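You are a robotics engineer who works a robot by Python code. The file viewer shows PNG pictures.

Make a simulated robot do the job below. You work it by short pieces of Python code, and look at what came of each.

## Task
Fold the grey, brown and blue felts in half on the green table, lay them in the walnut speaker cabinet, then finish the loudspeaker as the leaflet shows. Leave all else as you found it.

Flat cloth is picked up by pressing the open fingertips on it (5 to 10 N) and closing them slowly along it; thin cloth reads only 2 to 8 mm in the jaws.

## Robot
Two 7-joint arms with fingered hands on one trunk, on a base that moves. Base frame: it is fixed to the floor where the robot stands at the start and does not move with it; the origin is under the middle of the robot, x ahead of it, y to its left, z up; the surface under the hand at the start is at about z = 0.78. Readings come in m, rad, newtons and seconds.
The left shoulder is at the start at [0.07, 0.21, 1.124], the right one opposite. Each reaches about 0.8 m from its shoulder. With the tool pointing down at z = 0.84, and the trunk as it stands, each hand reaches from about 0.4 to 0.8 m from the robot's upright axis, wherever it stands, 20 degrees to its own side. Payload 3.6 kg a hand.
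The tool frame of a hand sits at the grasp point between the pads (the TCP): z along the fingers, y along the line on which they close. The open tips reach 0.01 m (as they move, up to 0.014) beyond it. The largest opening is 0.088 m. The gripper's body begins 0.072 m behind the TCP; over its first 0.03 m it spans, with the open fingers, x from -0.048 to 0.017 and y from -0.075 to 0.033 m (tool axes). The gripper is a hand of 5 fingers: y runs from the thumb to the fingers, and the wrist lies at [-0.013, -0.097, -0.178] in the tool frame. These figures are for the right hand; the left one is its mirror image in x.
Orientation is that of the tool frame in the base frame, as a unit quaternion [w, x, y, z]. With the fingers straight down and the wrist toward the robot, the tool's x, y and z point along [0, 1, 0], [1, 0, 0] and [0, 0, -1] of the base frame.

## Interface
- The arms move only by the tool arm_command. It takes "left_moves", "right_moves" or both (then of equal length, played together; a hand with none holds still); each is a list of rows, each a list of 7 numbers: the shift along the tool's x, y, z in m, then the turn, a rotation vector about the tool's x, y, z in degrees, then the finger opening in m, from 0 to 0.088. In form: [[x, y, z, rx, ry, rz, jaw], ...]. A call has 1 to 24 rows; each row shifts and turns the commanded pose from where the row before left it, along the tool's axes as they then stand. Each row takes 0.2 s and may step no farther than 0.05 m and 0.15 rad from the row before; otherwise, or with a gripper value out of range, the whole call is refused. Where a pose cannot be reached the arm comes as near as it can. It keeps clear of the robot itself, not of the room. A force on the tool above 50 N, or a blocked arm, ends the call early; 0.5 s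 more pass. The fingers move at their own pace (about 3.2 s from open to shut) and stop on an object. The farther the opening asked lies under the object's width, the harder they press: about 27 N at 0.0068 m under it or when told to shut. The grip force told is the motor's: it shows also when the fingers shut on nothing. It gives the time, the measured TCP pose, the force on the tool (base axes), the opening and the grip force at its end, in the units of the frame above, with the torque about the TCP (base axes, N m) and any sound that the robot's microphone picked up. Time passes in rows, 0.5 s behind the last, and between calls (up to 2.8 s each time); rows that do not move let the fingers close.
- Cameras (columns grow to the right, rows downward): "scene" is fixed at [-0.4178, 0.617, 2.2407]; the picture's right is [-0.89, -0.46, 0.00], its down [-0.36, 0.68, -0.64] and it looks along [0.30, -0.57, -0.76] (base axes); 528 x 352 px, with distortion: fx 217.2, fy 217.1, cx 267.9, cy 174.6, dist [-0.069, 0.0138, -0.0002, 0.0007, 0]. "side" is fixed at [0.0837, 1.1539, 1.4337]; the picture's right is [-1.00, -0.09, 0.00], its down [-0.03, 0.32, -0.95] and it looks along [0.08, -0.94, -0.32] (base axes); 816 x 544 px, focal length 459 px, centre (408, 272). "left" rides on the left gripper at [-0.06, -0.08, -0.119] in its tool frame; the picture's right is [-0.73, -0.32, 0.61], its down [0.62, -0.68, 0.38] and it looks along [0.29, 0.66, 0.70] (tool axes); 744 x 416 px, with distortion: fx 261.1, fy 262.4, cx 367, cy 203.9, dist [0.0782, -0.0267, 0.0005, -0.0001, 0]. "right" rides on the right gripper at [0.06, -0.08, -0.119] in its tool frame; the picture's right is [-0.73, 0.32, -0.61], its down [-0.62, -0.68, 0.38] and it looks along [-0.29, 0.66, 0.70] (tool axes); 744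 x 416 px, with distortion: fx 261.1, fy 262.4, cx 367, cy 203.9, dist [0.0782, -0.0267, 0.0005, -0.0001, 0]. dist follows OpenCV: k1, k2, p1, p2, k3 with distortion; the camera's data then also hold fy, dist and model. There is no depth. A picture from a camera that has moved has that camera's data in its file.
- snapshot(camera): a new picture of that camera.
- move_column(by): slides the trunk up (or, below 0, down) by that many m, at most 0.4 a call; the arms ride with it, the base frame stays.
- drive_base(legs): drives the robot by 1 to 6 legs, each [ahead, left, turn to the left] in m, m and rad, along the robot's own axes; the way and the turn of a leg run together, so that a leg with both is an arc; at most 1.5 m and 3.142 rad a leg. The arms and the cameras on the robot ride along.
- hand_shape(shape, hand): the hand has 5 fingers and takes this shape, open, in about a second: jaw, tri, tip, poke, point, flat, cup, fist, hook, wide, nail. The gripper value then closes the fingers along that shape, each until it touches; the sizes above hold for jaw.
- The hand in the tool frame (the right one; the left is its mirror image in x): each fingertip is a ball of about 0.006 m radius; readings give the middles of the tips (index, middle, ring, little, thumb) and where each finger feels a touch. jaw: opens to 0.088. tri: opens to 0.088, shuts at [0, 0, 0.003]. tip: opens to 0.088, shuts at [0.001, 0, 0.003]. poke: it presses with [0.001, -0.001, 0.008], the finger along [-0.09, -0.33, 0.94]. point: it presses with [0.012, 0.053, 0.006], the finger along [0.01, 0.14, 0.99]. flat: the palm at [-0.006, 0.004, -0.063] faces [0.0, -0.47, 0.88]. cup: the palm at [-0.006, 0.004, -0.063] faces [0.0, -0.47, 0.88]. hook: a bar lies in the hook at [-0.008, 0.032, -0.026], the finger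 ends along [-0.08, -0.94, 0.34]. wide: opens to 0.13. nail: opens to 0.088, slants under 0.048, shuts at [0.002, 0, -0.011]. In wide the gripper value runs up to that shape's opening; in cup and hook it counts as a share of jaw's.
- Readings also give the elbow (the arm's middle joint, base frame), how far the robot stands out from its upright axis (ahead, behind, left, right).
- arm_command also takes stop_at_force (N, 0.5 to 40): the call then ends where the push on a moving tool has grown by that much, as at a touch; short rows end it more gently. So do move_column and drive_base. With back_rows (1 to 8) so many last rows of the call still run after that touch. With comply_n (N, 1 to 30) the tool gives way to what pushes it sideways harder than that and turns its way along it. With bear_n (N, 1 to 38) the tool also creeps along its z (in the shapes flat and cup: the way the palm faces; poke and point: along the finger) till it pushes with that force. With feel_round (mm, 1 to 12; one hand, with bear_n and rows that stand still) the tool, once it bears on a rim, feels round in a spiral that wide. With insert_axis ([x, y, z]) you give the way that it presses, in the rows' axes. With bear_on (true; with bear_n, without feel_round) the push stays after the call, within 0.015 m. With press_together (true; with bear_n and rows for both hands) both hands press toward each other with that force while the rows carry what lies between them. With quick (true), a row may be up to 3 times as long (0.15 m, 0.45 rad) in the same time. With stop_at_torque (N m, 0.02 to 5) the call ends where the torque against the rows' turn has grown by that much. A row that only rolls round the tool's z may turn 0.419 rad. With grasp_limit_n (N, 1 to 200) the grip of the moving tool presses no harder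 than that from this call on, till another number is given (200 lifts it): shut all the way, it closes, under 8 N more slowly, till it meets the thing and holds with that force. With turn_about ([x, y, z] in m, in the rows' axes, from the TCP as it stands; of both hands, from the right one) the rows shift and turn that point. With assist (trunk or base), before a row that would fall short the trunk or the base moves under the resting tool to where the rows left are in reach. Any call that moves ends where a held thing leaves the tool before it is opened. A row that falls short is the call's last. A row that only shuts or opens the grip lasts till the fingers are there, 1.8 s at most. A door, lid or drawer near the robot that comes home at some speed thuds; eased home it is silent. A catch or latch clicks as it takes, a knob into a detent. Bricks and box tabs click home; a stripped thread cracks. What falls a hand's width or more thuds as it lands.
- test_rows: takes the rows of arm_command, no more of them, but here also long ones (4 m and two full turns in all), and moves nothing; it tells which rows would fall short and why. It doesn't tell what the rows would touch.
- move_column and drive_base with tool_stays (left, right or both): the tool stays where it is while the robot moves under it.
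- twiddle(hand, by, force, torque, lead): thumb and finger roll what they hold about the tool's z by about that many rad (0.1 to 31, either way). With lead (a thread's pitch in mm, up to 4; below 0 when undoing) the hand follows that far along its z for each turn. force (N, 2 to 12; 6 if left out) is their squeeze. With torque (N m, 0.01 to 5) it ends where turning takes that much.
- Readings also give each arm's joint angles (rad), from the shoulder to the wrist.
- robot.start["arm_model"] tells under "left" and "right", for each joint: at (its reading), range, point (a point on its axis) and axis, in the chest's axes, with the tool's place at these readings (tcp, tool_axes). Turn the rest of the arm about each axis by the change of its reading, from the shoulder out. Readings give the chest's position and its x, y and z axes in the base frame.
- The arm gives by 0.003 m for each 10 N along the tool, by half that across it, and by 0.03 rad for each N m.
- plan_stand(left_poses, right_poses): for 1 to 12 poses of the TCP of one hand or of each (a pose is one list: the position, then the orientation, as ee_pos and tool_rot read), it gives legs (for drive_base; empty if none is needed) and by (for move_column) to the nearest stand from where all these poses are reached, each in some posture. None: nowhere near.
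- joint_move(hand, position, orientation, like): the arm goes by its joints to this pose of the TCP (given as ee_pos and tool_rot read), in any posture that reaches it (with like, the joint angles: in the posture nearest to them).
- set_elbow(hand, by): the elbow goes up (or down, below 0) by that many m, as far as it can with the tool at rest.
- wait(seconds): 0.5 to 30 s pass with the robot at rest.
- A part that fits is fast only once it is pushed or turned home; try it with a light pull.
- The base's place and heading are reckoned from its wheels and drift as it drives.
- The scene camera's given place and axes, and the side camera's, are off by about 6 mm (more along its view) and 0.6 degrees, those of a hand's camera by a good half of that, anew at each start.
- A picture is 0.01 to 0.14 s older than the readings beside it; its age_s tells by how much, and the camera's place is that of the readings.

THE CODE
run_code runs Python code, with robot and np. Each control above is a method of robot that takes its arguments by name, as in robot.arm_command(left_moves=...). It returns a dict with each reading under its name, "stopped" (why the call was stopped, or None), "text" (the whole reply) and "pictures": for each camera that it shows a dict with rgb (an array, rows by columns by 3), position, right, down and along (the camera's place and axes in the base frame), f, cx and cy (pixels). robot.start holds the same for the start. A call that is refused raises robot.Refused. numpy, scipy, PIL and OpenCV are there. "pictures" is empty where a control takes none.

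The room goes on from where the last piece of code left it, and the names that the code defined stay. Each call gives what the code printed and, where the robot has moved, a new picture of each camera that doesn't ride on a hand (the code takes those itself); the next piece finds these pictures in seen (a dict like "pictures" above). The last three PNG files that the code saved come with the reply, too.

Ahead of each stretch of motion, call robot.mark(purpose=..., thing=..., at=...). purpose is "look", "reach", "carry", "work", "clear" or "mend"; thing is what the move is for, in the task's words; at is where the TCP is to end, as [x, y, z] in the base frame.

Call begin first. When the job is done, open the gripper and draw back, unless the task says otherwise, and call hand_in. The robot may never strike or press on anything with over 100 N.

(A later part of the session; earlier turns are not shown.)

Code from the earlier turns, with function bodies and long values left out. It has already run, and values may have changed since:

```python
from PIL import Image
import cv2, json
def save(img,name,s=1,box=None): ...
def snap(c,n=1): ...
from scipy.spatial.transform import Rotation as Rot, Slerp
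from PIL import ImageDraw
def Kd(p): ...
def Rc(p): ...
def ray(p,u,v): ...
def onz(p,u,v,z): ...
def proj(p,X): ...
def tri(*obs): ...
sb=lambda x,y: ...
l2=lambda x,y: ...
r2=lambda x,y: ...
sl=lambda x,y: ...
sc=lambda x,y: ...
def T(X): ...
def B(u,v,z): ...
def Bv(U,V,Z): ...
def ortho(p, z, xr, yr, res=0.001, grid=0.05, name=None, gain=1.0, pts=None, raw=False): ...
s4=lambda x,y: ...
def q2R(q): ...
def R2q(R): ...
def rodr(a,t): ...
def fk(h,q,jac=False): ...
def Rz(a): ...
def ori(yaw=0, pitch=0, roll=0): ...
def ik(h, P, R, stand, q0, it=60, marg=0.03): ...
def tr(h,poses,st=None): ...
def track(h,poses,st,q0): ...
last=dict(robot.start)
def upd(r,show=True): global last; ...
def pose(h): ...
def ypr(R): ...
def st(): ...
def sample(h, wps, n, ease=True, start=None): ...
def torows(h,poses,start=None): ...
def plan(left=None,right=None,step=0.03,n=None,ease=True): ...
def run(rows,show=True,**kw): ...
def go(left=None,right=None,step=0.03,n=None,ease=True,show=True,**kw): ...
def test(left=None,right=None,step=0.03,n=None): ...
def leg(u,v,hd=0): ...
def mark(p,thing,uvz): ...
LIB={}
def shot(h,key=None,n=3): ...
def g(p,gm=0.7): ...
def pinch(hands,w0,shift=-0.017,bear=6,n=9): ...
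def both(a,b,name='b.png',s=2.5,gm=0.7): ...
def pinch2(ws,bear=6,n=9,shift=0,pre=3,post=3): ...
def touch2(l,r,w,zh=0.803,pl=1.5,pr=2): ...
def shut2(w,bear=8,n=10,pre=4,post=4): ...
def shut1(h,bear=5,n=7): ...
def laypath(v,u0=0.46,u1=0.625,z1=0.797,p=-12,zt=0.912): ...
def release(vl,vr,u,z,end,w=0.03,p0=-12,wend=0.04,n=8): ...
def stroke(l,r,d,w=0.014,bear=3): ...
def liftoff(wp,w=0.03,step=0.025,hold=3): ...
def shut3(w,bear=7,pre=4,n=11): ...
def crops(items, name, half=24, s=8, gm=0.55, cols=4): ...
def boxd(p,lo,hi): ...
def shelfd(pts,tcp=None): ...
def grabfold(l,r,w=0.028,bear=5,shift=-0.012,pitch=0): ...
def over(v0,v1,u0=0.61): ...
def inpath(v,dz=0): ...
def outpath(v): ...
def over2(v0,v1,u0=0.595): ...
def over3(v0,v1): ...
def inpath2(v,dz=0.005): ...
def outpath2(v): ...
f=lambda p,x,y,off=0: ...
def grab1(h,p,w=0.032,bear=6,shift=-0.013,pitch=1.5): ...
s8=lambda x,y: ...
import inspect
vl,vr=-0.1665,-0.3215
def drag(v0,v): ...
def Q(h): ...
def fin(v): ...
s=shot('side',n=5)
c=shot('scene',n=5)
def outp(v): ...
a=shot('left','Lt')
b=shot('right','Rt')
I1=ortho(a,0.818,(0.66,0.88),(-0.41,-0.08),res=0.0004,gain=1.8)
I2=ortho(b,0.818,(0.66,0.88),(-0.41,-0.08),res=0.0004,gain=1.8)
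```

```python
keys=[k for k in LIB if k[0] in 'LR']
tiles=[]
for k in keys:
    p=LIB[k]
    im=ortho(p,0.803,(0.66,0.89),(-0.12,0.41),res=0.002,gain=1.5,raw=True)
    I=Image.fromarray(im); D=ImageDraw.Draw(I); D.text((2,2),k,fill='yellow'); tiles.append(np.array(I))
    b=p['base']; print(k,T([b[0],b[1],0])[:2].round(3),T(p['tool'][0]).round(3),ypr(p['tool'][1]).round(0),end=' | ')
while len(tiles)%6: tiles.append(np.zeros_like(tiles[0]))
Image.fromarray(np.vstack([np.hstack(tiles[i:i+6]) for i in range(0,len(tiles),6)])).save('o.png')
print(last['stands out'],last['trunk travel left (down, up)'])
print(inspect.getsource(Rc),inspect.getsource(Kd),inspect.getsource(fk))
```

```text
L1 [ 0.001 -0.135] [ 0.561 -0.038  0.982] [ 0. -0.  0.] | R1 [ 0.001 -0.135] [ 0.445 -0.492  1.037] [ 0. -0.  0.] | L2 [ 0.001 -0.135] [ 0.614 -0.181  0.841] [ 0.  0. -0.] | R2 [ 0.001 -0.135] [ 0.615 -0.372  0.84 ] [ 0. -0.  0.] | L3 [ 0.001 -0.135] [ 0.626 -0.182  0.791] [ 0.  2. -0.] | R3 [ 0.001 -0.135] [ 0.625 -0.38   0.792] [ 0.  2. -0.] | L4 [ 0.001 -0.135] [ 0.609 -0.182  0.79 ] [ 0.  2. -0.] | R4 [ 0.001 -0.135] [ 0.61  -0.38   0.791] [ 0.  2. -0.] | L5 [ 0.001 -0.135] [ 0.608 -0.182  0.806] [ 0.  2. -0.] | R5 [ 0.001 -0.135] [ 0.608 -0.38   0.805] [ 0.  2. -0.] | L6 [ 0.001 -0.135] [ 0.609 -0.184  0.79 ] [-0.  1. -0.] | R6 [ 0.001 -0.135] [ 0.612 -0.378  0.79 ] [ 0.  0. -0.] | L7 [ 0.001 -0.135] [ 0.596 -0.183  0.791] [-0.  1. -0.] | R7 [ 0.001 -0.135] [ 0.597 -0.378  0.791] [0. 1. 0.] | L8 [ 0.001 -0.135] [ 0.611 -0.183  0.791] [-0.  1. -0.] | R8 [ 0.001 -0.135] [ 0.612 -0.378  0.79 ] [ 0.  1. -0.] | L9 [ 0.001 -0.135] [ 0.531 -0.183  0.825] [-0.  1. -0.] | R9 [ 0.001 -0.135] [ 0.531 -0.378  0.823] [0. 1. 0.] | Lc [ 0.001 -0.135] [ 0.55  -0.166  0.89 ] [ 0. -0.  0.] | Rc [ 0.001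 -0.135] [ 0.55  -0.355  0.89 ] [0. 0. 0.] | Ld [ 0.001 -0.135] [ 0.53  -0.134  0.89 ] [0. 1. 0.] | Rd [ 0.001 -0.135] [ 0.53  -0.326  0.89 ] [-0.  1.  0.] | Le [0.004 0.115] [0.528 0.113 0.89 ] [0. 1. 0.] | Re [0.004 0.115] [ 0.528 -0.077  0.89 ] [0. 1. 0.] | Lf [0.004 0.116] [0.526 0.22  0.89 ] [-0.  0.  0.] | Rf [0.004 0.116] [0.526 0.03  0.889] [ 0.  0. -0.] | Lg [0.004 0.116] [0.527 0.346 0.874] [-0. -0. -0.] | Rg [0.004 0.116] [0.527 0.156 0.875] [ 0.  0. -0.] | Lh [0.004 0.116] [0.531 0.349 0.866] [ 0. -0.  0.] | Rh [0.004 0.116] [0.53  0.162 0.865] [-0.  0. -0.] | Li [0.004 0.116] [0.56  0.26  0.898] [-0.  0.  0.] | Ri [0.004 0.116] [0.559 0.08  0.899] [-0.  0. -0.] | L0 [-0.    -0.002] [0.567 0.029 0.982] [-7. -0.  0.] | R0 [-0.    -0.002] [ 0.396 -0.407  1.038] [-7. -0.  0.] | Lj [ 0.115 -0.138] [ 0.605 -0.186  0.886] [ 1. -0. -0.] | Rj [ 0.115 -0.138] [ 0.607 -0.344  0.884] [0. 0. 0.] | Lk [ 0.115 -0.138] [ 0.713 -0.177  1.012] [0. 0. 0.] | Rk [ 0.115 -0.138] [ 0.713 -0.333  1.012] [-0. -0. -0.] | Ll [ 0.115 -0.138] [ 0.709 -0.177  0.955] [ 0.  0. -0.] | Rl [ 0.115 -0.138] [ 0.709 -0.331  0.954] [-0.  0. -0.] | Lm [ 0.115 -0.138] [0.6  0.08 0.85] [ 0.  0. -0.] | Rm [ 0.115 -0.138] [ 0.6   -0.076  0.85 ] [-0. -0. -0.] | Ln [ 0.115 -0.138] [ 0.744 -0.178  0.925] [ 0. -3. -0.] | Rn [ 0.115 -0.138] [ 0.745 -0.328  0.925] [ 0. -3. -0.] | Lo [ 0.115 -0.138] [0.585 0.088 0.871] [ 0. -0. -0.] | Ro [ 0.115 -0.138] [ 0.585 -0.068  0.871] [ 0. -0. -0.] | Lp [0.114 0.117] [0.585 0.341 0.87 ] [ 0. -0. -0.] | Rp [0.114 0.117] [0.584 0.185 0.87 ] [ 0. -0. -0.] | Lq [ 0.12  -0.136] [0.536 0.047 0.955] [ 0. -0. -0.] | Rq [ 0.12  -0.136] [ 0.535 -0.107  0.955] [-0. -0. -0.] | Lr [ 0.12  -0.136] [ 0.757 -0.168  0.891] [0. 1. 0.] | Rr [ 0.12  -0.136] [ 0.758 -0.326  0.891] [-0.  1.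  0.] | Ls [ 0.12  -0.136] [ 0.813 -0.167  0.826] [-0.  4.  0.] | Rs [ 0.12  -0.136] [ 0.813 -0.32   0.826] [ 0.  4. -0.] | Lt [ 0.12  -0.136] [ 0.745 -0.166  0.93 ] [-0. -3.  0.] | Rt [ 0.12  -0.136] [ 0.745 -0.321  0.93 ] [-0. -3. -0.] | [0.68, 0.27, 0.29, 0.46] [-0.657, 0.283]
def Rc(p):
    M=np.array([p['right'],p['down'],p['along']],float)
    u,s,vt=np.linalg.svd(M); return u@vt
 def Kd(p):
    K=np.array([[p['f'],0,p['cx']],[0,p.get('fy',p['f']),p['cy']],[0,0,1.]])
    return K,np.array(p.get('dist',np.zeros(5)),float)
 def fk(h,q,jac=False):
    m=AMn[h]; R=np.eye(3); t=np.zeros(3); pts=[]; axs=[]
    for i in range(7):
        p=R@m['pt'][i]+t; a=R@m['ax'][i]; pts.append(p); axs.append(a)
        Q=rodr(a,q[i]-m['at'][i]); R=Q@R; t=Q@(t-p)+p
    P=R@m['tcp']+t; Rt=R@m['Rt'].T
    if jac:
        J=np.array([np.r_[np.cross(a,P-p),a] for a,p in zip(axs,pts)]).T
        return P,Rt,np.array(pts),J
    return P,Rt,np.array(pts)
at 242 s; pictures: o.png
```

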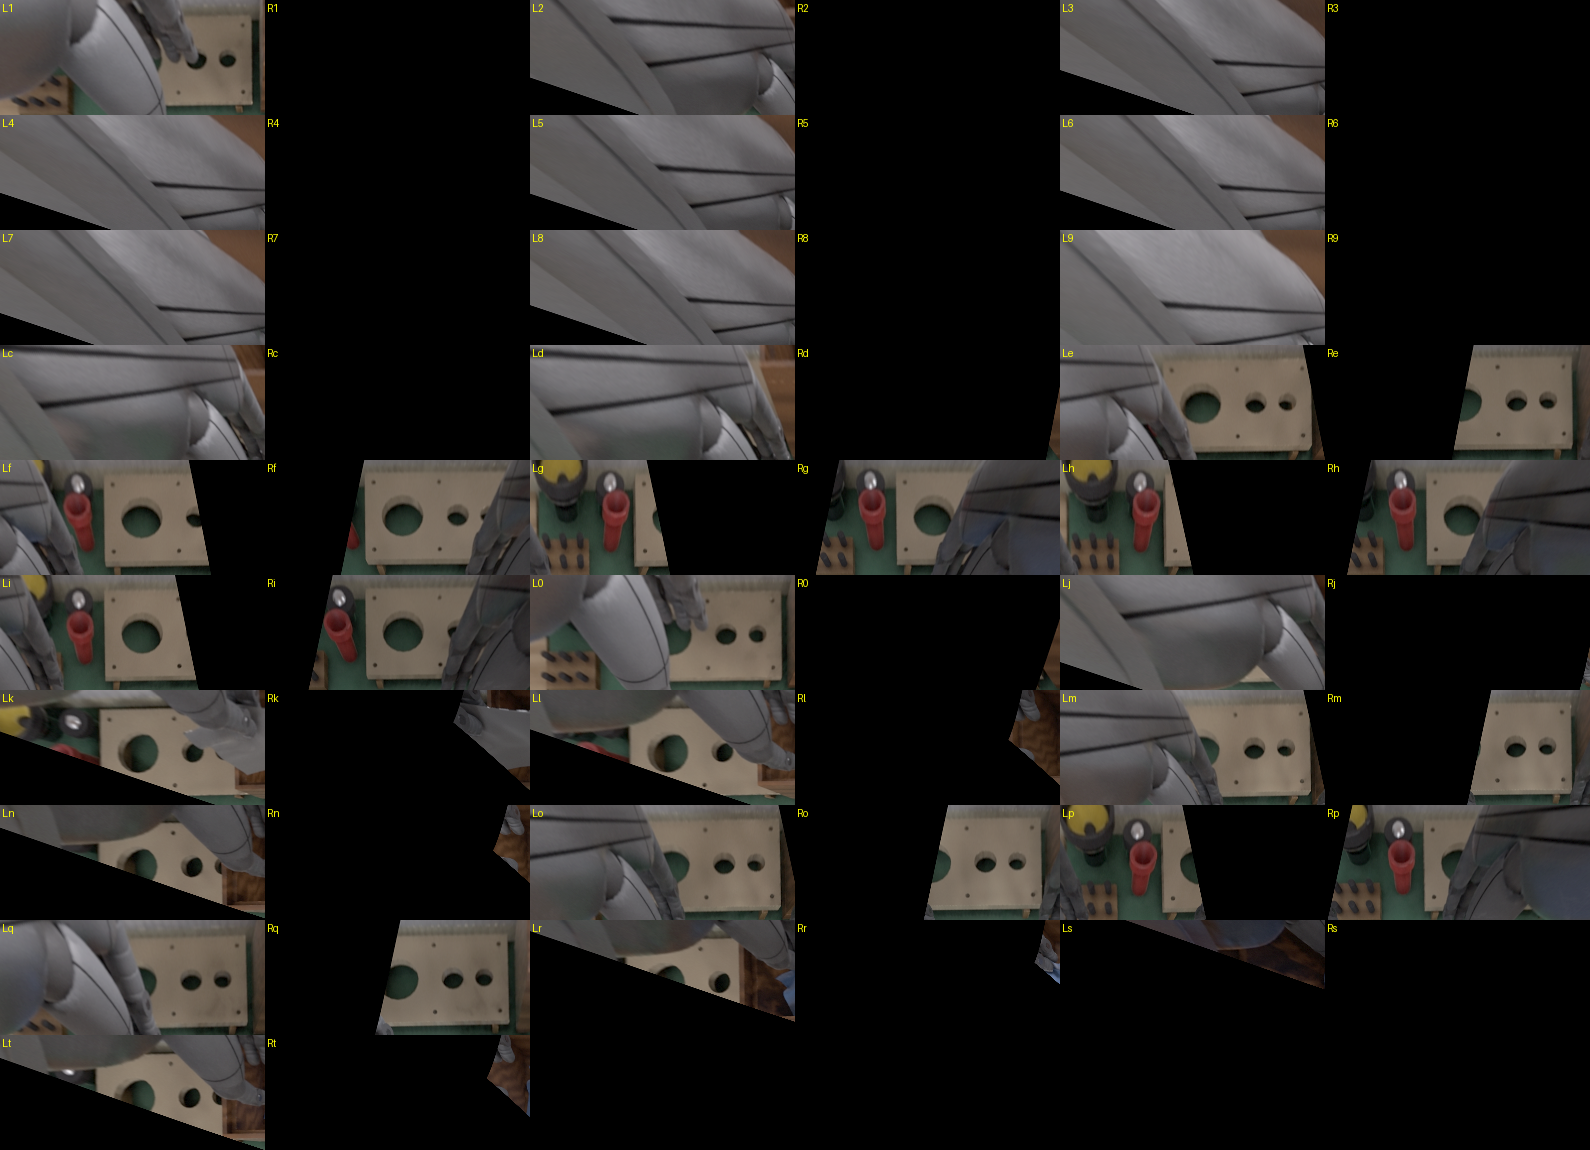

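```python
from scipy import ndimage as ndi
from scipy.optimize import least_squares
HP={f'h{i}{j}':np.array([u,v,0.803]) for i,u in enumerate((0.707,0.838)) for j,v in enumerate((0.185,0.055,-0.075))}
def blob(p,X,half=0.016,res=0.0004,sig=0.002):
    im=ortho(p,X[2],(X[0]-half,X[0]+half),(X[1]-half,X[1]+half),res=res,raw=True).astype(float)
    gr=im.mean(2); L=np.log(gr+5)
    d=ndi.gaussian_filter(L,sig*2.2/res)-ndi.gaussian_filter(L,sig/res)
    # need a beige ring round it
    n=gr.shape[0]; m=int(0.005/res); d2=d.copy(); d2[:m]=d2[-m:]=-1; d2[:,:m]=d2[:,-m:]=-1
    best=None
    mx=(d2==ndi.maximum_filter(d2,9))&(d2>0.03)
    for r,c in zip(*np.nonzero(mx)):
        ang=np.linspace(0,2*np.pi,16,endpoint=False); rr=0.0075/res
        ring=np.array([ndi.map_coordinates(im[...,k],[r+rr*np.sin(ang),c+rr*np.cos(ang)],order=1,mode='nearest') for k in range(3)]).T
        lum=ring.mean(1); sc=(np.percentile(lum,12)-gr[r,c])/(lum.mean()+1)
        if np.median(ring[:,0]/(ring[:,2]+1))<1.12: continue
        if best is None or sc>best[0]: best=(sc,r,c,np.median(lum))
    if best is None or best[0]<0.15: return None,im
    sc,r,c,bg=best
    yy,xx=np.indices(gr.shape)
    for _ in range(3):
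        w=np.clip((bg-gr)/(bg-gr[best[1],best[2]])-0.25,0,0.5)*(np.hypot(yy-r,xx-c)<0.006/res)
        r,c=(w*yy).sum()/w.sum(),(w*xx).sum()/w.sum()
    Xo=np.array([X[0]+half-r*res,X[1]+half-c*res,X[2]])
    return (proj(p,B(*Xo)),r,c,sc),im
def mosaic(tiles,name,cols=12,s=1):
    h=max(t.shape[0] for t in tiles); w=max(t.shape[1] for t in tiles)
    tiles=[np.pad(t,((0,h-t.shape[0]),(0,w-t.shape[1]),(0,0))) for t in tiles]
    while len(tiles)%cols: tiles.append(np.zeros_like(tiles[0]))
    save(np.vstack([np.hstack(tiles[i:i+cols]) for i in range(0,len(tiles),cols)]),name,s)
OBS={}
tiles=[]
for k in 'L0 L1 Le Re Lf Rf Lg Rg Lh Rh Li Ri Lk Ll Lm Rm Ln Lo Ro Lp Rp Lq Rq Lr Lt'.split():
    for nme,X in HP.items():
        res,im=blob(LIB[k],X+np.array([0,0.004,0]))
        if res is None: continue
        OBS[k,nme]=res[0]
        I=Image.fromarray((255*(im/255)**0.7).astype(np.uint8)).resize((120,120)); D=ImageDraw.Draw(I); x,y=(res[2]+.5)*1.5,(res[1]+.5)*1.5
        D.ellipse([x-1,y-1,x+1,y+1],fill='red'); D.text((1,1),f'{k} {nme} {res[3]:.2f}',fill='yellow'); tiles.append(np.array(I))
mosaic(tiles,'o.png'); print(len(OBS))
```

```text
76
at 242 s; pictures: o.png
```

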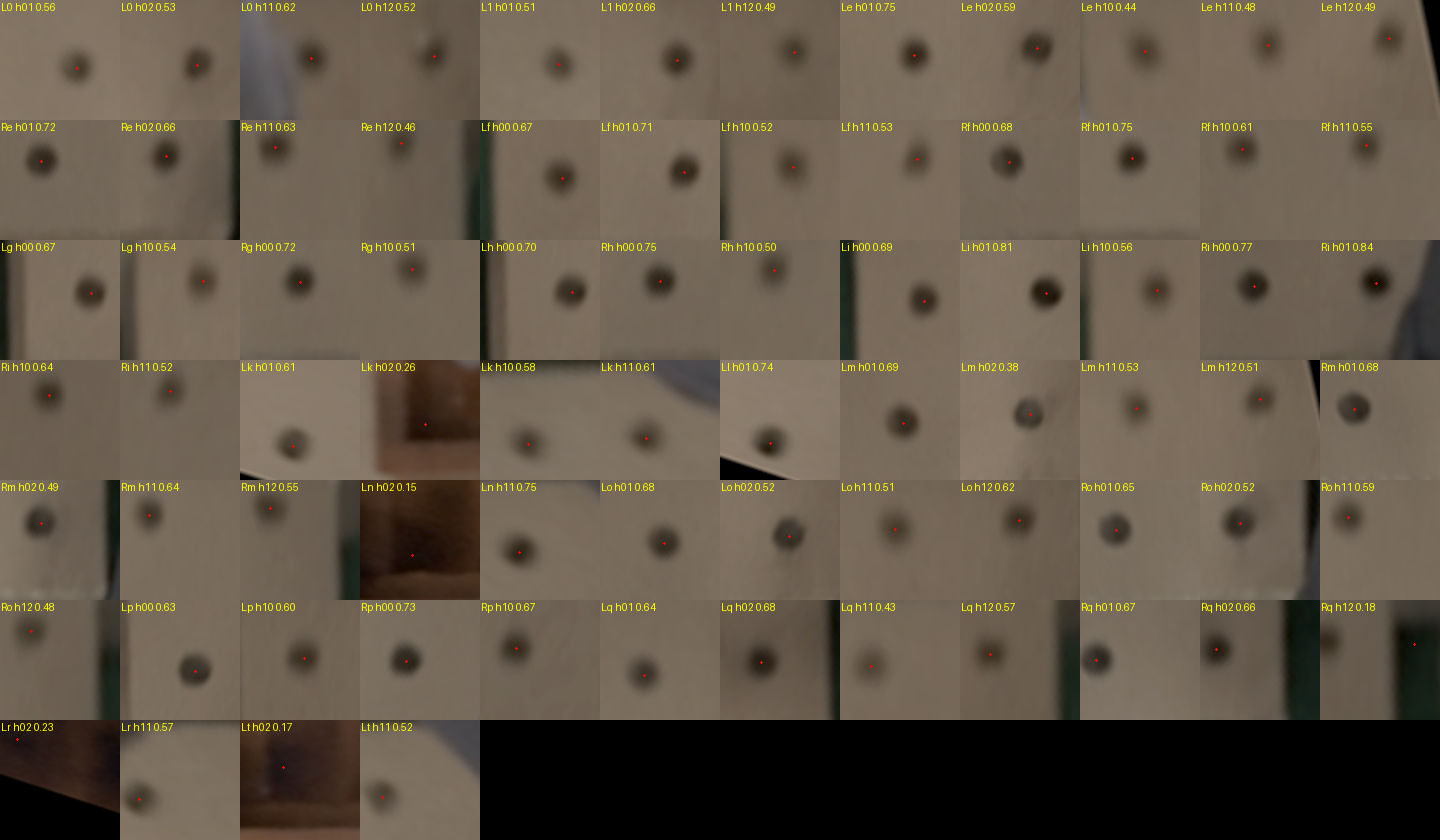

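```python
for kk in [('Lk','h02'),('Ln','h02'),('Rq','h12'),('Lr','h02'),('Lt','h02')]: OBS.pop(kk,None)
for k,nm in [('Rq','h11'),('Rq','h12'),('Rq','h01'),('Rq','h02'),('Lr','h11'),('Lt','h11')]:
    res,im=blob(LIB[k],HP[nm]+np.array([0,0.012,0]))
    if res is not None and res[3]>0.35: OBS[k,nm]=res[0]
STAND={}
for k in LIB:
    if k[0] in 'LR':
        c=k[1:]
        STAND[k]='s0' if c=='0' else 's1' if c in '123456789cd' else 's2' if c in 'efghi' else 's3' if c in 'jklmno' else 's4' if c=='p' else 's5'
CUR='s5'
CAL={'left':np.zeros(6),'right':np.zeros(6)}; SOFF={}; PTS={k:v.copy() for k,v in HP.items()}
def corr(p,cal=None,so=None):
    # corrected copy of a hand picture
    q=dict(p); cal=CAL[p['cam']] if cal is None else cal
    Pt,Rt=p['tool']; dR=Rt@Rot.from_rotvec(cal[:3]).as_matrix()@Rt.T
    pos=np.array(p['position'],float)+Rt@cal[3:]; M=Rc(p)@dR.T
    if so is not None:
        Rs=Rz(so[2]); o=B(0.772,0,0); pos=Rs@(pos-o)+o+B(so[0],so[1],0); M=M@Rs.T
    q['position']=pos; q['right'],q['down'],q['along']=M
    return q
def C(k): return corr(LIB[k],None,SOFF.get(STAND[k]))
def BA(ref=None,extra=None,show=True,sig=0.35):
    ref=ref or CUR
    ob=[(k,n,xy) for (k,n),xy in OBS.items()]
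    names=sorted({n for k,n,xy in ob}); sts=sorted({STAND[k] for k,n,xy in ob}-{ref}); pk=sorted({k for k,n,xy in ob})
    def un(x):
        cal={'left':x[:6],'right':x[6:12]}; i=12; so={s:x[i+3*j:i+3*j+3] for j,s in enumerate(sts)}; i+=3*len(sts)
        pts={n:x[i+3*j:i+3*j+3] for j,n in enumerate(names)}; i+=3*len(names)
        pe={k:x[i+6*j:i+6*j+6] for j,k in enumerate(pk)}
        return cal,so,pts,pe
    by={k:[(n,xy) for kk,n,xy in ob if kk==k] for k in pk}
    def f(x,det=False):
        cal,so,pts,pe=un(x); r=[]; D={}
        for k in pk:
            q=corr(LIB[k],cal[LIB[k]['cam']]+pe[k],so.get(STAND[k]))
            e=proj(q,np.array([B(*pts[n]) for n,xy in by[k]]))-np.array([xy for n,xy in by[k]])
            w=np.array([WT.get(n[0],1.0) for n,xy in by[k]])[:,None]
            r.append((e*w).ravel()/sig)
            for (n,xy),ee in zip(by[k],e): D[k,n]=ee
            r.append(pe[k]/np.r_[[0.0012]*3,[0.0004]*3])
        for h in cal: r.append(cal[h]/np.r_[[0.006]*3,[0.003]*3])
        for s in so: r.append(so[s]/np.array([0.015,0.015,0.012]))
        for n in names: r.append((pts[n]-PTS[n])/0.05)
        if extra: r.append(np.array(extra(pts,cal,so)))
        return D if det else np.concatenate(r)
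    x0=np.r_[CAL['left'],CAL['right'],np.concatenate([SOFF.get(s,np.zeros(3)) for s in sts]) if sts else [],np.concatenate([PTS[n] for n in names]),np.zeros(6*len(pk))]
    S=least_squares(f,x0,loss='soft_l1',f_scale=2.0,x_scale=0.003,max_nfev=25)
    cal,so,pts,pe=un(S.x); CAL.update(cal); SOFF.clear(); SOFF.update(so); PTS.update(pts)
    sd=np.sqrt(np.diag(np.linalg.inv(S.jac.T@S.jac))); c2,s2,p2,_=un(sd)
    D=f(S.x,True); E=np.array(list(D.values()))
    if show:
        print('rms px',E.std().round(3),'n',len(E),'worst',[(k,e.round(1).tolist()) for k,e in sorted(D.items(),key=lambda t:-np.linalg.norm(t[1]))[:4]])
        for h in cal: print(h,'rot deg',np.degrees(cal[h][:3]).round(2),'+-',np.degrees(c2[h][:3]).round(2),'t mm',(cal[h][3:]*1e3).round(1),'+-',(c2[h][3:]*1e3).round(1))
        for s in so: print(s,(so[s][:2]*1e3).round(1),np.degrees(so[s][2]).round(2),end=' | ')
        print()
        for n in names: print(n,pts[n].round(4),(p2[n]*1e3).round(1))
WT={}
import time; t0=time.time()
BA(); print(time.time()-t0)
```

```text
rms px 0.108 n 73 worst [(('Rm', 'h12'), [0.3, 0.4]), (('Rm', 'h11'), [-0.3, -0.3]), (('Re', 'h12'), [-0.3, -0.3]), (('Re', 'h11'), [0.2, 0.3])]
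left rot deg [-0.07  0.02  0.31] +- [0.16 0.1  0.12] t mm [3.  2.  0.6] +- [2.6 2.2 2.1]
right rot deg [-0.04 -0.09  0.23] +- [0.17 0.14 0.14] t mm [-3.4 -1.7  0.4] +- [2.6 2.2 2.1]
s0 [-1.3 10. ] 0.74 | s1 [-2.7 11.2] 0.69 | s2 [-2.3  7.5] 0.51 | s3 [-0.9  5.1] 0.3 | s4 [0.1 2.5] 0.12 | 
h00 [0.7005 0.1918 0.8071] [2.5 2.7 2.3]
h01 [0.7023 0.0641 0.8072] [2.4 2.7 2.2]
h02 [ 0.704  -0.0638  0.8076] [2.5 2.7 2.3]
h10 [0.8322 0.1942 0.8069] [2.5 2.8 2.4]
h11 [0.8339 0.0662 0.8071] [2.4 2.8 2.3]
h12 [ 0.8359 -0.0616  0.8072] [2.8 2.8 2.4]
8.230468034744263
at 242 s; pictures: none, as the robot has not moved
```

```python
def O(k,z,ur,vr,res=0.0004,gain=1.7,grid=0.01,pts=None,lab=True):
    p=C(k) if isinstance(k,str) else k
    im=ortho(p,z,ur,vr,res=res,gain=gain,raw=True); I=Image.fromarray(im); D=ImageDraw.Draw(I,'RGBA')
    if grid:
        st_=max(1,int(np.ceil(34*res/grid)))
        for i in range(int(np.ceil(ur[0]/grid)),int(np.floor(ur[1]/grid))+1):
            r=(ur[1]-i*grid)/res; D.line([(0,r),(I.width,r)],fill=(255,255,0,60 if i%5==0 else 22))
            if i%st_==0: D.text((2,r),f"{i*grid:.3f}",fill=(255,255,0,255))
        for i in range(int(np.ceil(vr[0]/grid)),int(np.floor(vr[1]/grid))+1):
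            c=(vr[1]-i*grid)/res; D.line([(c,0),(c,I.height)],fill=(255,255,0,60 if i%5==0 else 22))
            if i%st_==0: D.text((c+2,2),f"{i*grid:.3f}",fill=(255,255,0,255))
    for q in (pts if pts is not None else []):
        c=(vr[1]-q[1])/res; r=(ur[1]-q[0])/res
        if len(q)>2 and q[2]<0.2: rr=q[2]/res; D.ellipse([c-rr,r-rr,c+rr,r+rr],outline=(0,255,255,200))
        else: D.line([(c-5,r),(c+5,r)],fill=(255,0,0,255)); D.line([(c,r-5),(c,r+5)],fill=(255,0,0,255))
    if lab and isinstance(k,str): D.text((I.width-60,I.height-14),f'{k} {z:.3f}',fill='cyan')
    return np.array(I)
mosaic([O(k,0.895,(0.66,0.88),(-0.41,-0.07),0.00045) for k in ['Lt','Rt','Lr','Rr','Lk','Rk']],'o.png',2)
mosaic([O(k,0.807,(0.66,0.88),(-0.10,0.23),0.00045) for k in ['Le','Rf','Lo','Rq']],'o2.png',2)
```

```text
at 242 s; pictures: o.png, o2.png
```

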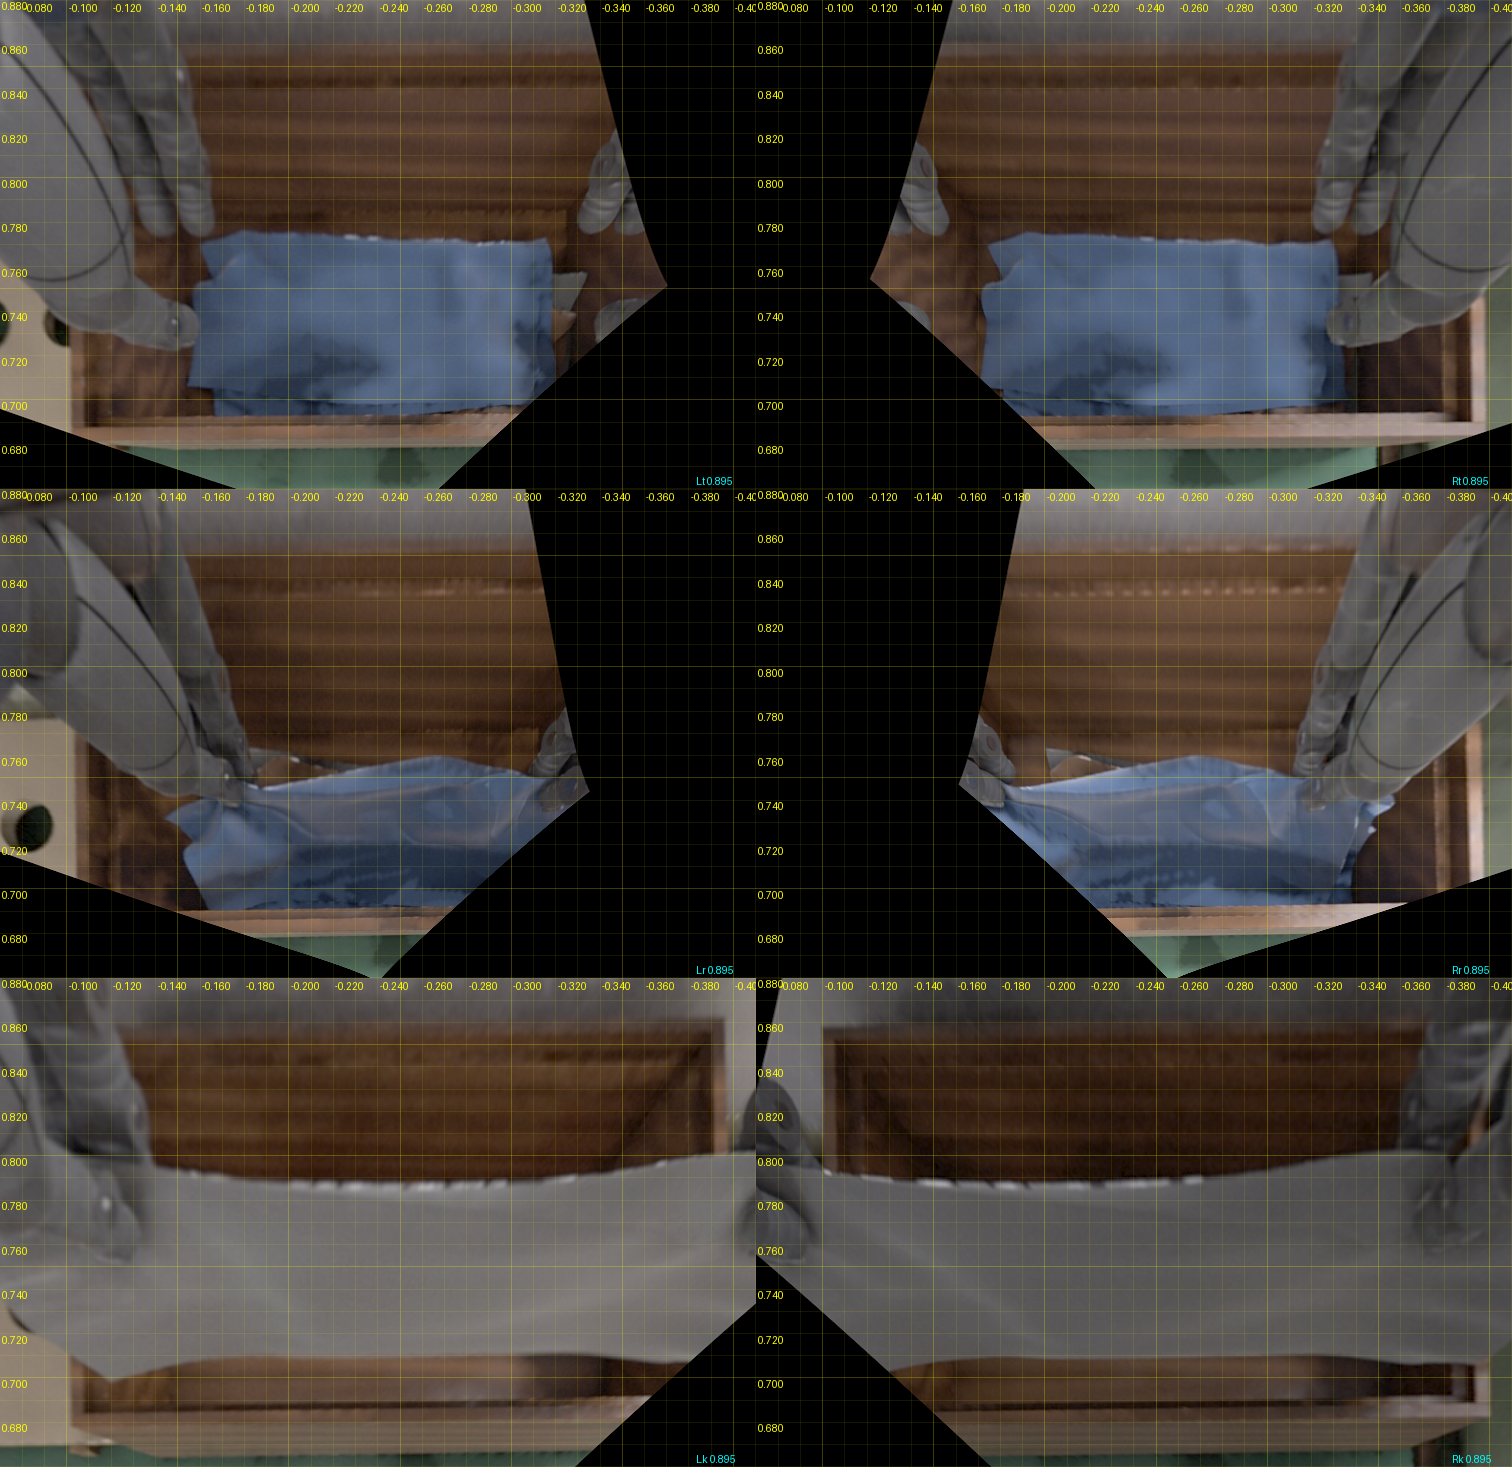

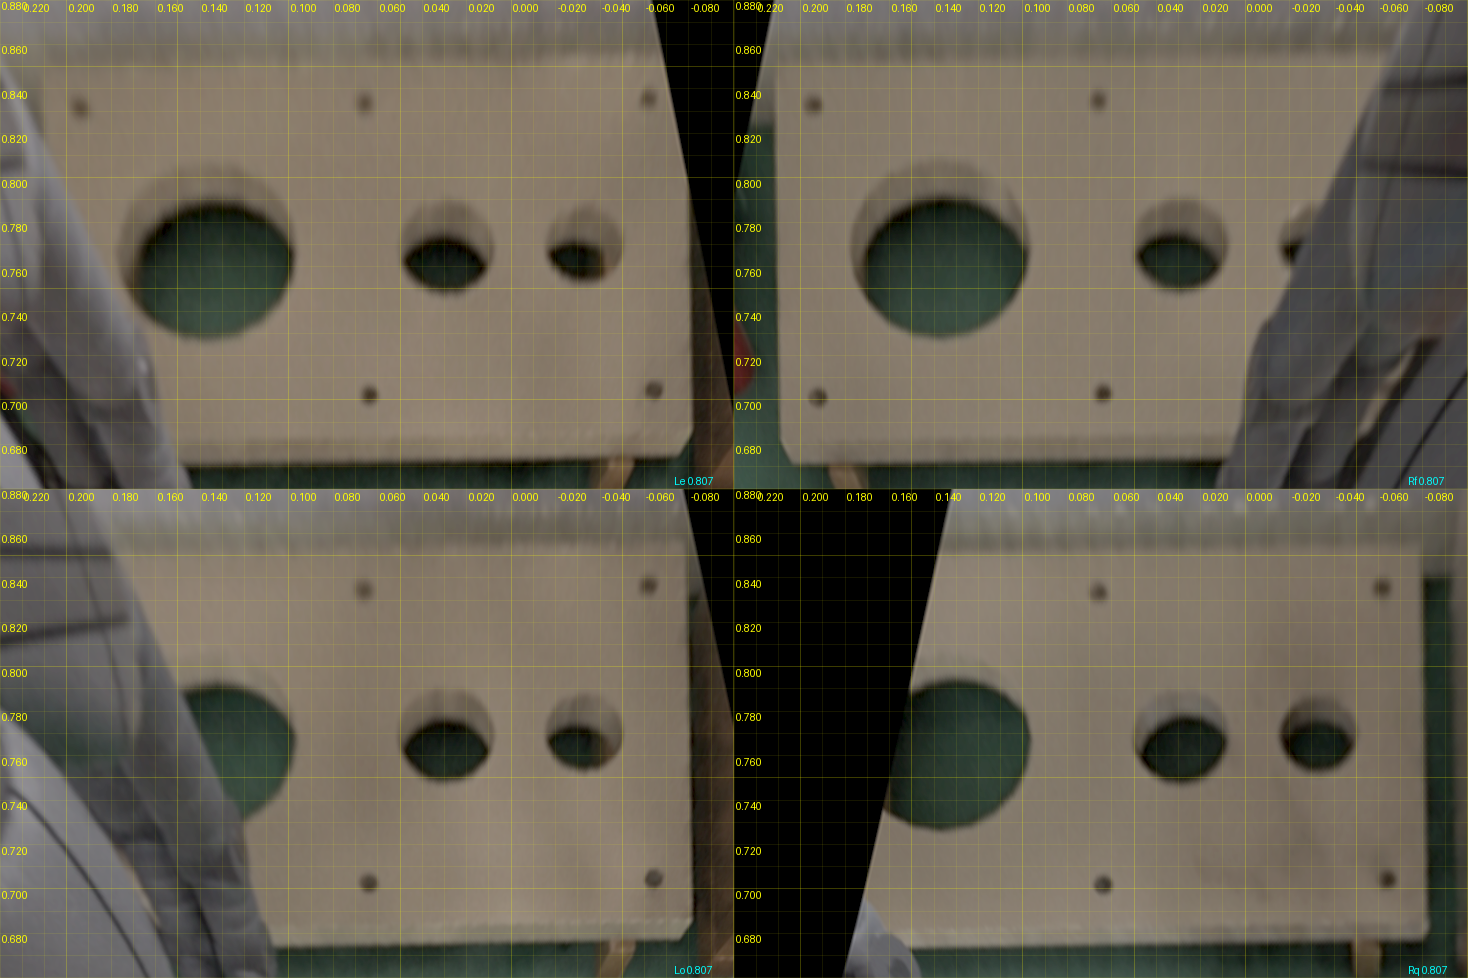

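```python
CC=dict(cNL=(0.679,-0.099,0.892),cNR=(0.683,-0.401,0.892),cFL=(0.857,-0.097,0.892),cFR=(0.861,-0.399,0.892))
items=[]
for k in 'L0 L1 L2 R2 Lc Rc Ld Rd Le Re Lj Rj Lk Rk Ll Rl Lm Rm Ln Rn Lo Ro Lq Rq Lr Rr Lt Rt R1 R0'.split():
    p=C(k)
    for n,X in CC.items():
        c=proj(p,B(*X))
        if 6<c[0]<738 and 6<c[1]<410: items.append((p,X,k+' '+n))
print(len(items))
crops(items[:40],'k.png',half=14,s=7,cols=8); crops(items[40:],'k2.png',half=14,s=7,cols=8)
```

```text
58
at 242 s; pictures: k.png, k2.png
```

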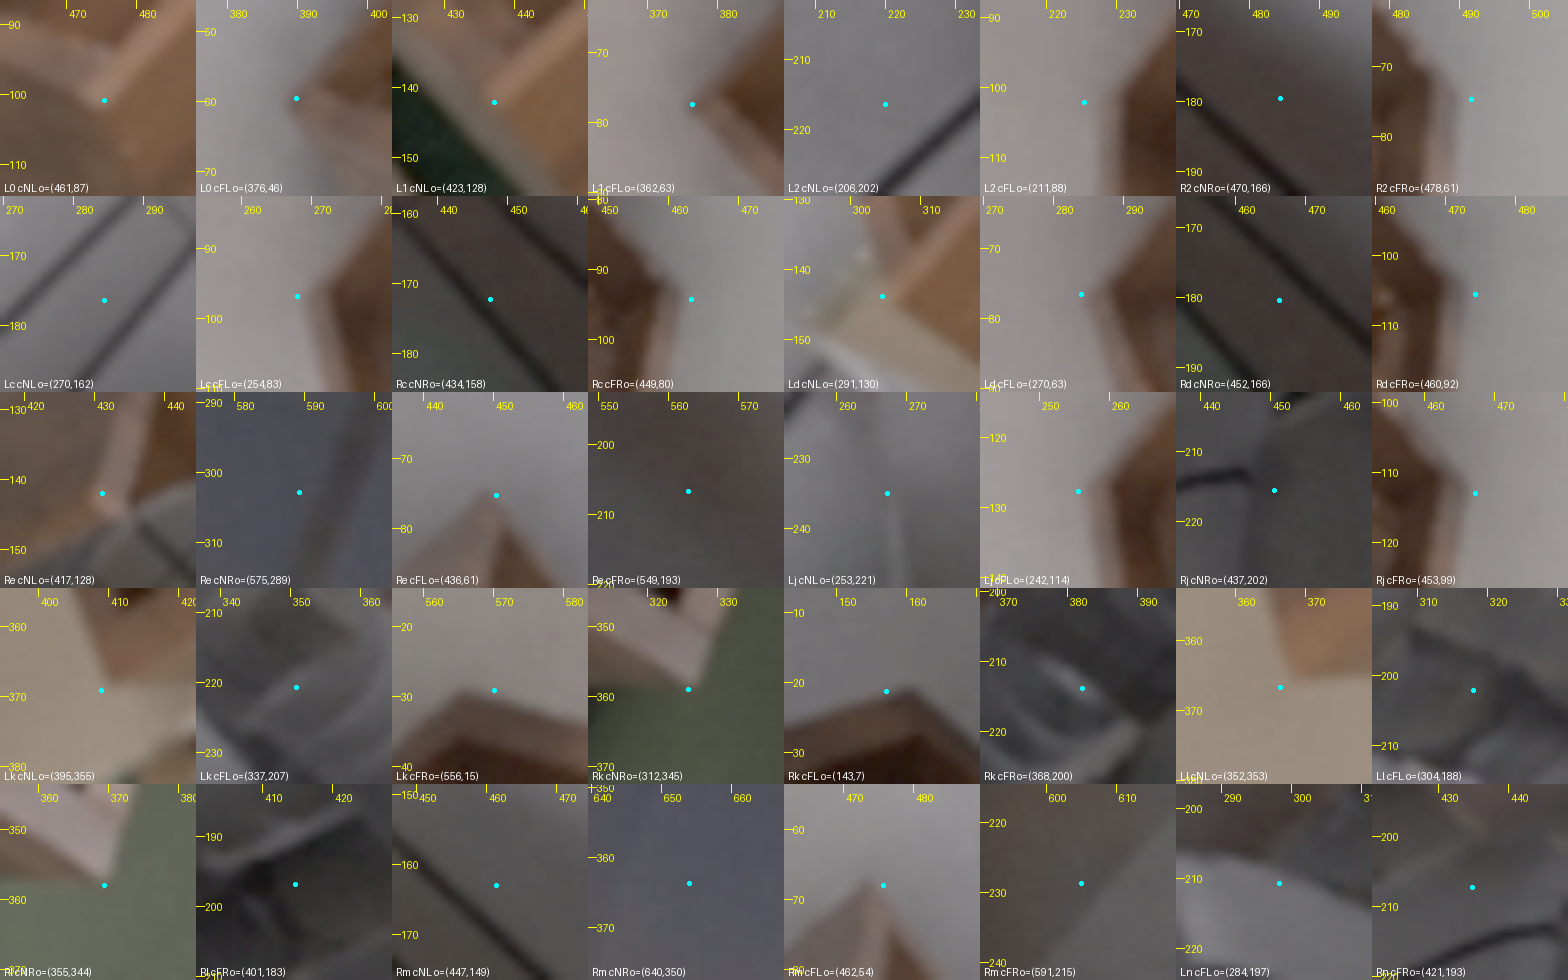

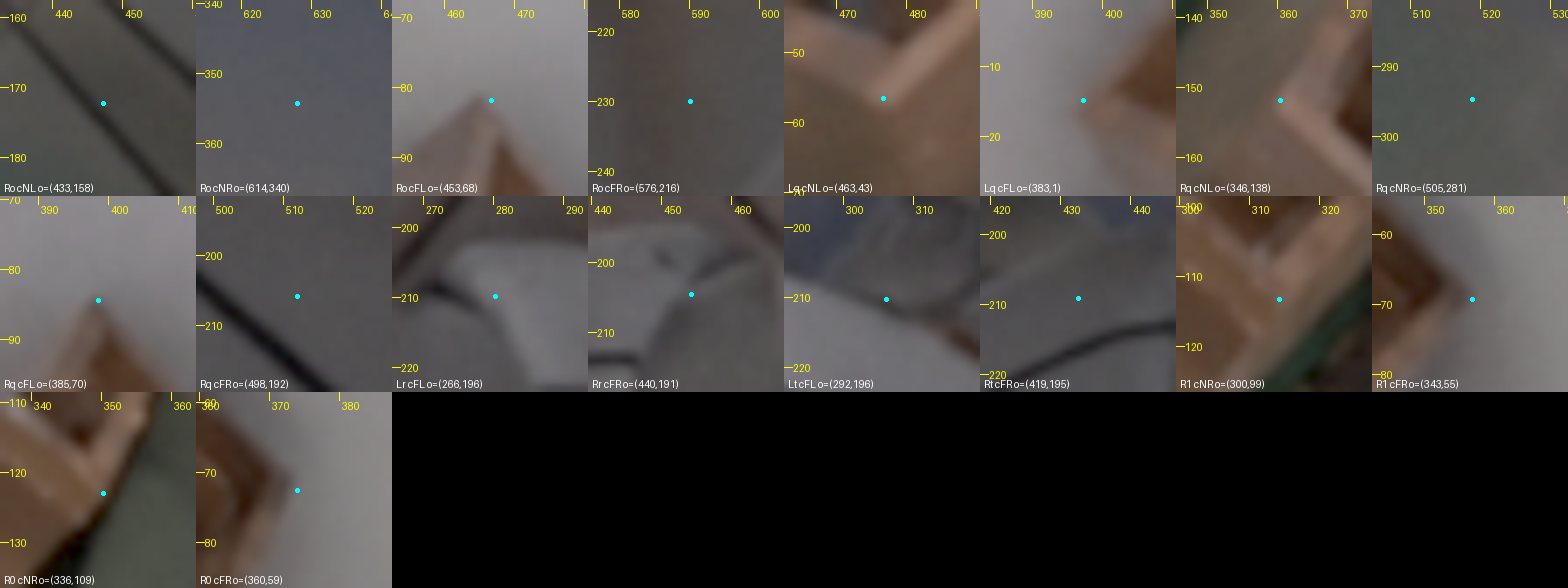

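```python
YAW=np.radians(0.78)
def loc(c,yaw,a,b,z):  # local (a along u, b along v) -> table
    a,b,z=np.broadcast_arrays(a,b,z)
    return c[0]+a*np.cos(yaw)-b*np.sin(yaw), c[1]+a*np.sin(yaw)+b*np.cos(yaw), z
def prof(k,c,yaw,axis,pos,span,z,half=0.02,res=0.0001):
    p=C(k) if isinstance(k,str) else k
    t=np.arange(pos-half,pos+half,res); s=np.linspace(*span,40); S,Tt=np.meshgrid(s,t,indexing='ij')
    X=Bv(*loc(c,yaw,Tt,S,z)) if axis=='u' else Bv(*loc(c,yaw,S,Tt,z))
    uv=proj(p,X).astype(np.float32); im=cv2.remap(p['rgb'],uv[...,0],uv[...,1],cv2.INTER_CUBIC)
    cp=T(p['position'])-np.array([c[0],c[1],0]); cp=Rz(-yaw)@cp
    return t,im,(cp[0] if axis=='u' else cp[1],cp[2])
def strips(specs,c,yaw,z,name,half=0.02):
    rows=[]
    for k,axis,pos,span in specs:
        t,im,cp=prof(k,c,yaw,axis,pos,span,z,half)
        m=np.median(im,0); gr=np.log(m+8).mean(1); d=np.linalg.norm(ndi.gaussian_filter1d(np.log(m+8),3,axis=0,order=1),axis=1)
        pk=[i for i in range(3,len(d)-3) if d[i]==d[max(0,i-8):i+9].max() and d[i]>0.15*d.max()]
        band=np.vstack([im[::2],np.repeat(m[None],25,0).astype(np.uint8)]); band=(255*(band/255.)**0.55).astype(np.uint8)
        I=Image.fromarray(band).resize((band.shape[1]*2,band.shape[0]+15)); D=ImageDraw.Draw(I)
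        for i in pk: D.line([(2*i,48),(2*i,60)],fill='cyan'); D.text((2*i+2,46),f'{t[i]*1e3:.1f}',fill='cyan')
        D.text((2,2),f'{k if isinstance(k,str) else ""} {axis} cam {cp[0]*1e3:.0f},{(cp[1]-z)*1e3:.0f}',fill='yellow'); rows.append(np.array(I))
    mosaic(rows,name,2)
cc=(0.770,-0.249)
strips([('Lt','u',-0.089,(-0.02,0.10)),('Rt','u',-0.089,(-0.10,0.0)),('Lr','u',-0.089,(0.0,0.06)),('Rr','u',-0.089,(-0.06,0.0)),('Lk','u',-0.089,(-0.05,0.1)),('Rk','u',-0.089,(-0.1,0.05)),('Ll','u',-0.089,(0.08,0.13)),('Rl','u',-0.089,(-0.13,-0.08)),('Lj','u',-0.089,(-0.06,0.0)),('Lq','u',-0.089,(0.04,0.13)),('L1','u',-0.089,(0.0,0.13)),('R1','u',-0.089,(-0.13,-0.03)),
 ('Lt','u',0.089,(-0.06,0.08)),('Rt','u',0.089,(-0.08,0.06)),('Lr','u',0.089,(-0.04,0.08)),('Rr','u',0.089,(-0.08,0.04)),('Lk','u',0.089,(-0.12,0.08)),('Rk','u',0.089,(-0.08,0.12)),('Lj','u',0.089,(0.0,0.12)),('Ls','u',0.089,(0.02,0.06)),
 ('Lt','v',0.15,(-0.075,-0.055)),('Lr','v',0.15,(-0.06,-0.02)),('Rk','v',0.15,(0.04,0.075)),('Lq','v',0.15,(-0.07,0.07)),('Rq','v',0.15,(-0.07,0.07)),('Lj','v',0.15,(0.04,0.075)),
 ('Rt','v',-0.15,(-0.075,-0.04)),('Rr','v',-0.15,(-0.055,-0.01)),('Lk','v',-0.15,(0.04,0.075)),('Rj','v',-0.15,(0.04,0.075)),('R1','v',-0.15,(-0.07,0.07)),('Rl','v',-0.15,(-0.08,-0.065))],cc,YAW,0.892,'o.png')
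```

```text
at 242 s; pictures: o.png
```

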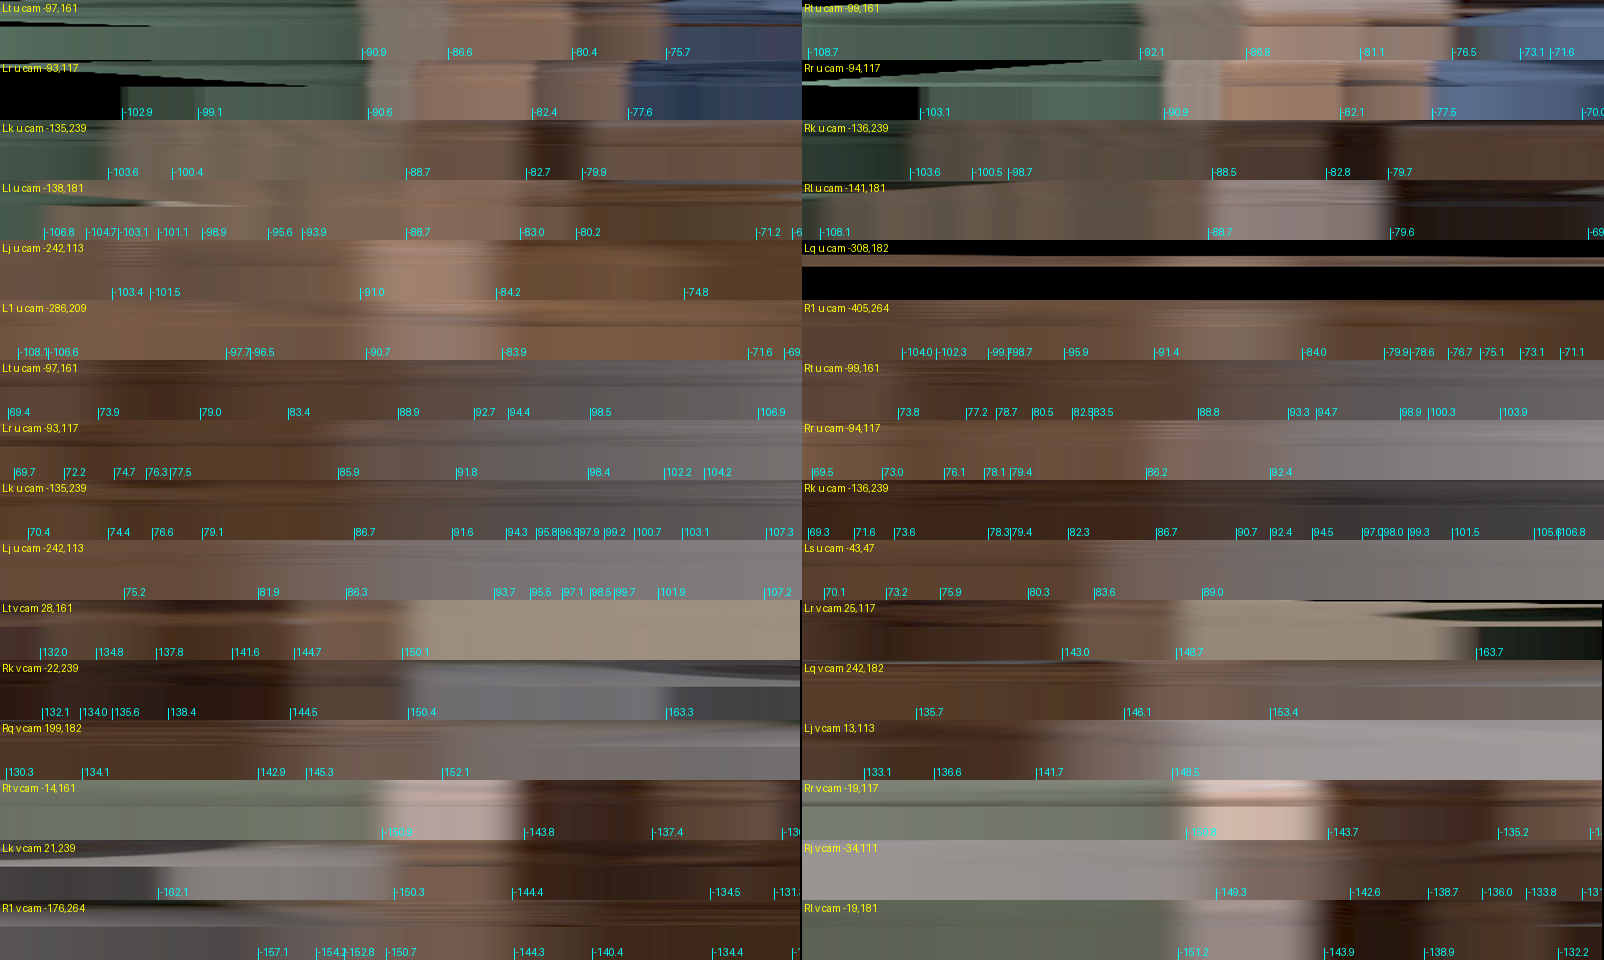

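```python
bc=np.mean([PTS[n] for n in HP],0); print(bc)
strips([('Le','u',-0.083,(-0.1,0.05)),('Rf','u',-0.083,(-0.02,0.11)),('Li','u',-0.083,(0.0,0.11)),('Lo','u',-0.083,(-0.1,0.0)),('Rm','u',-0.083,(-0.1,0.0)),('Rq','u',-0.083,(-0.1,0.05)),('Lk','u',-0.083,(-0.1,-0.04)),('L1','u',-0.083,(-0.1,0.0)),
 ('Le','u',0.083,(-0.1,0.1)),('Rf','u',0.083,(-0.05,0.11)),('Lk','u',0.083,(0.0,0.11)),('Rq','u',0.083,(-0.1,0.05)),('L1','u',0.083,(-0.13,-0.07)),('Lp','u',0.083,(0.11,0.14)),
 ('Rf','v',0.145,(-0.07,0.04)),('Ri','v',0.145,(-0.07,0.04)),('Li','v',0.145,(-0.07,0.04)),('Lp','v',0.145,(-0.07,0.04)),('Rp','v',0.145,(-0.07,0.04)),('Lk','v',0.145,(0.0,0.07)),
 ('Re','v',-0.145,(-0.07,0.06)),('Rm','v',-0.145,(-0.07,0.06)),('Ro','v',-0.145,(-0.07,0.06)),('Rq','v',-0.145,(-0.07,0.06)),('Lq','v',-0.145,(-0.07,0.06)),('L1','v',-0.145,(-0.07,0.06))],bc,YAW,bc[2],'o.png')
def two(k,X,half=50): return (C(k),X,k)
crops([two(k,(0.83,0.34,0.82)) for k in ['Lg','Lh','Lp','Lk']]+[two(k,(0.79,0.255,0.815)) for k in ['Lp','Rp','Lg','Ri']],'k.png',half=48,s=4)
```

```text
[0.7681 0.0651 0.8072]
at 242 s; pictures: o.png, k.png
```

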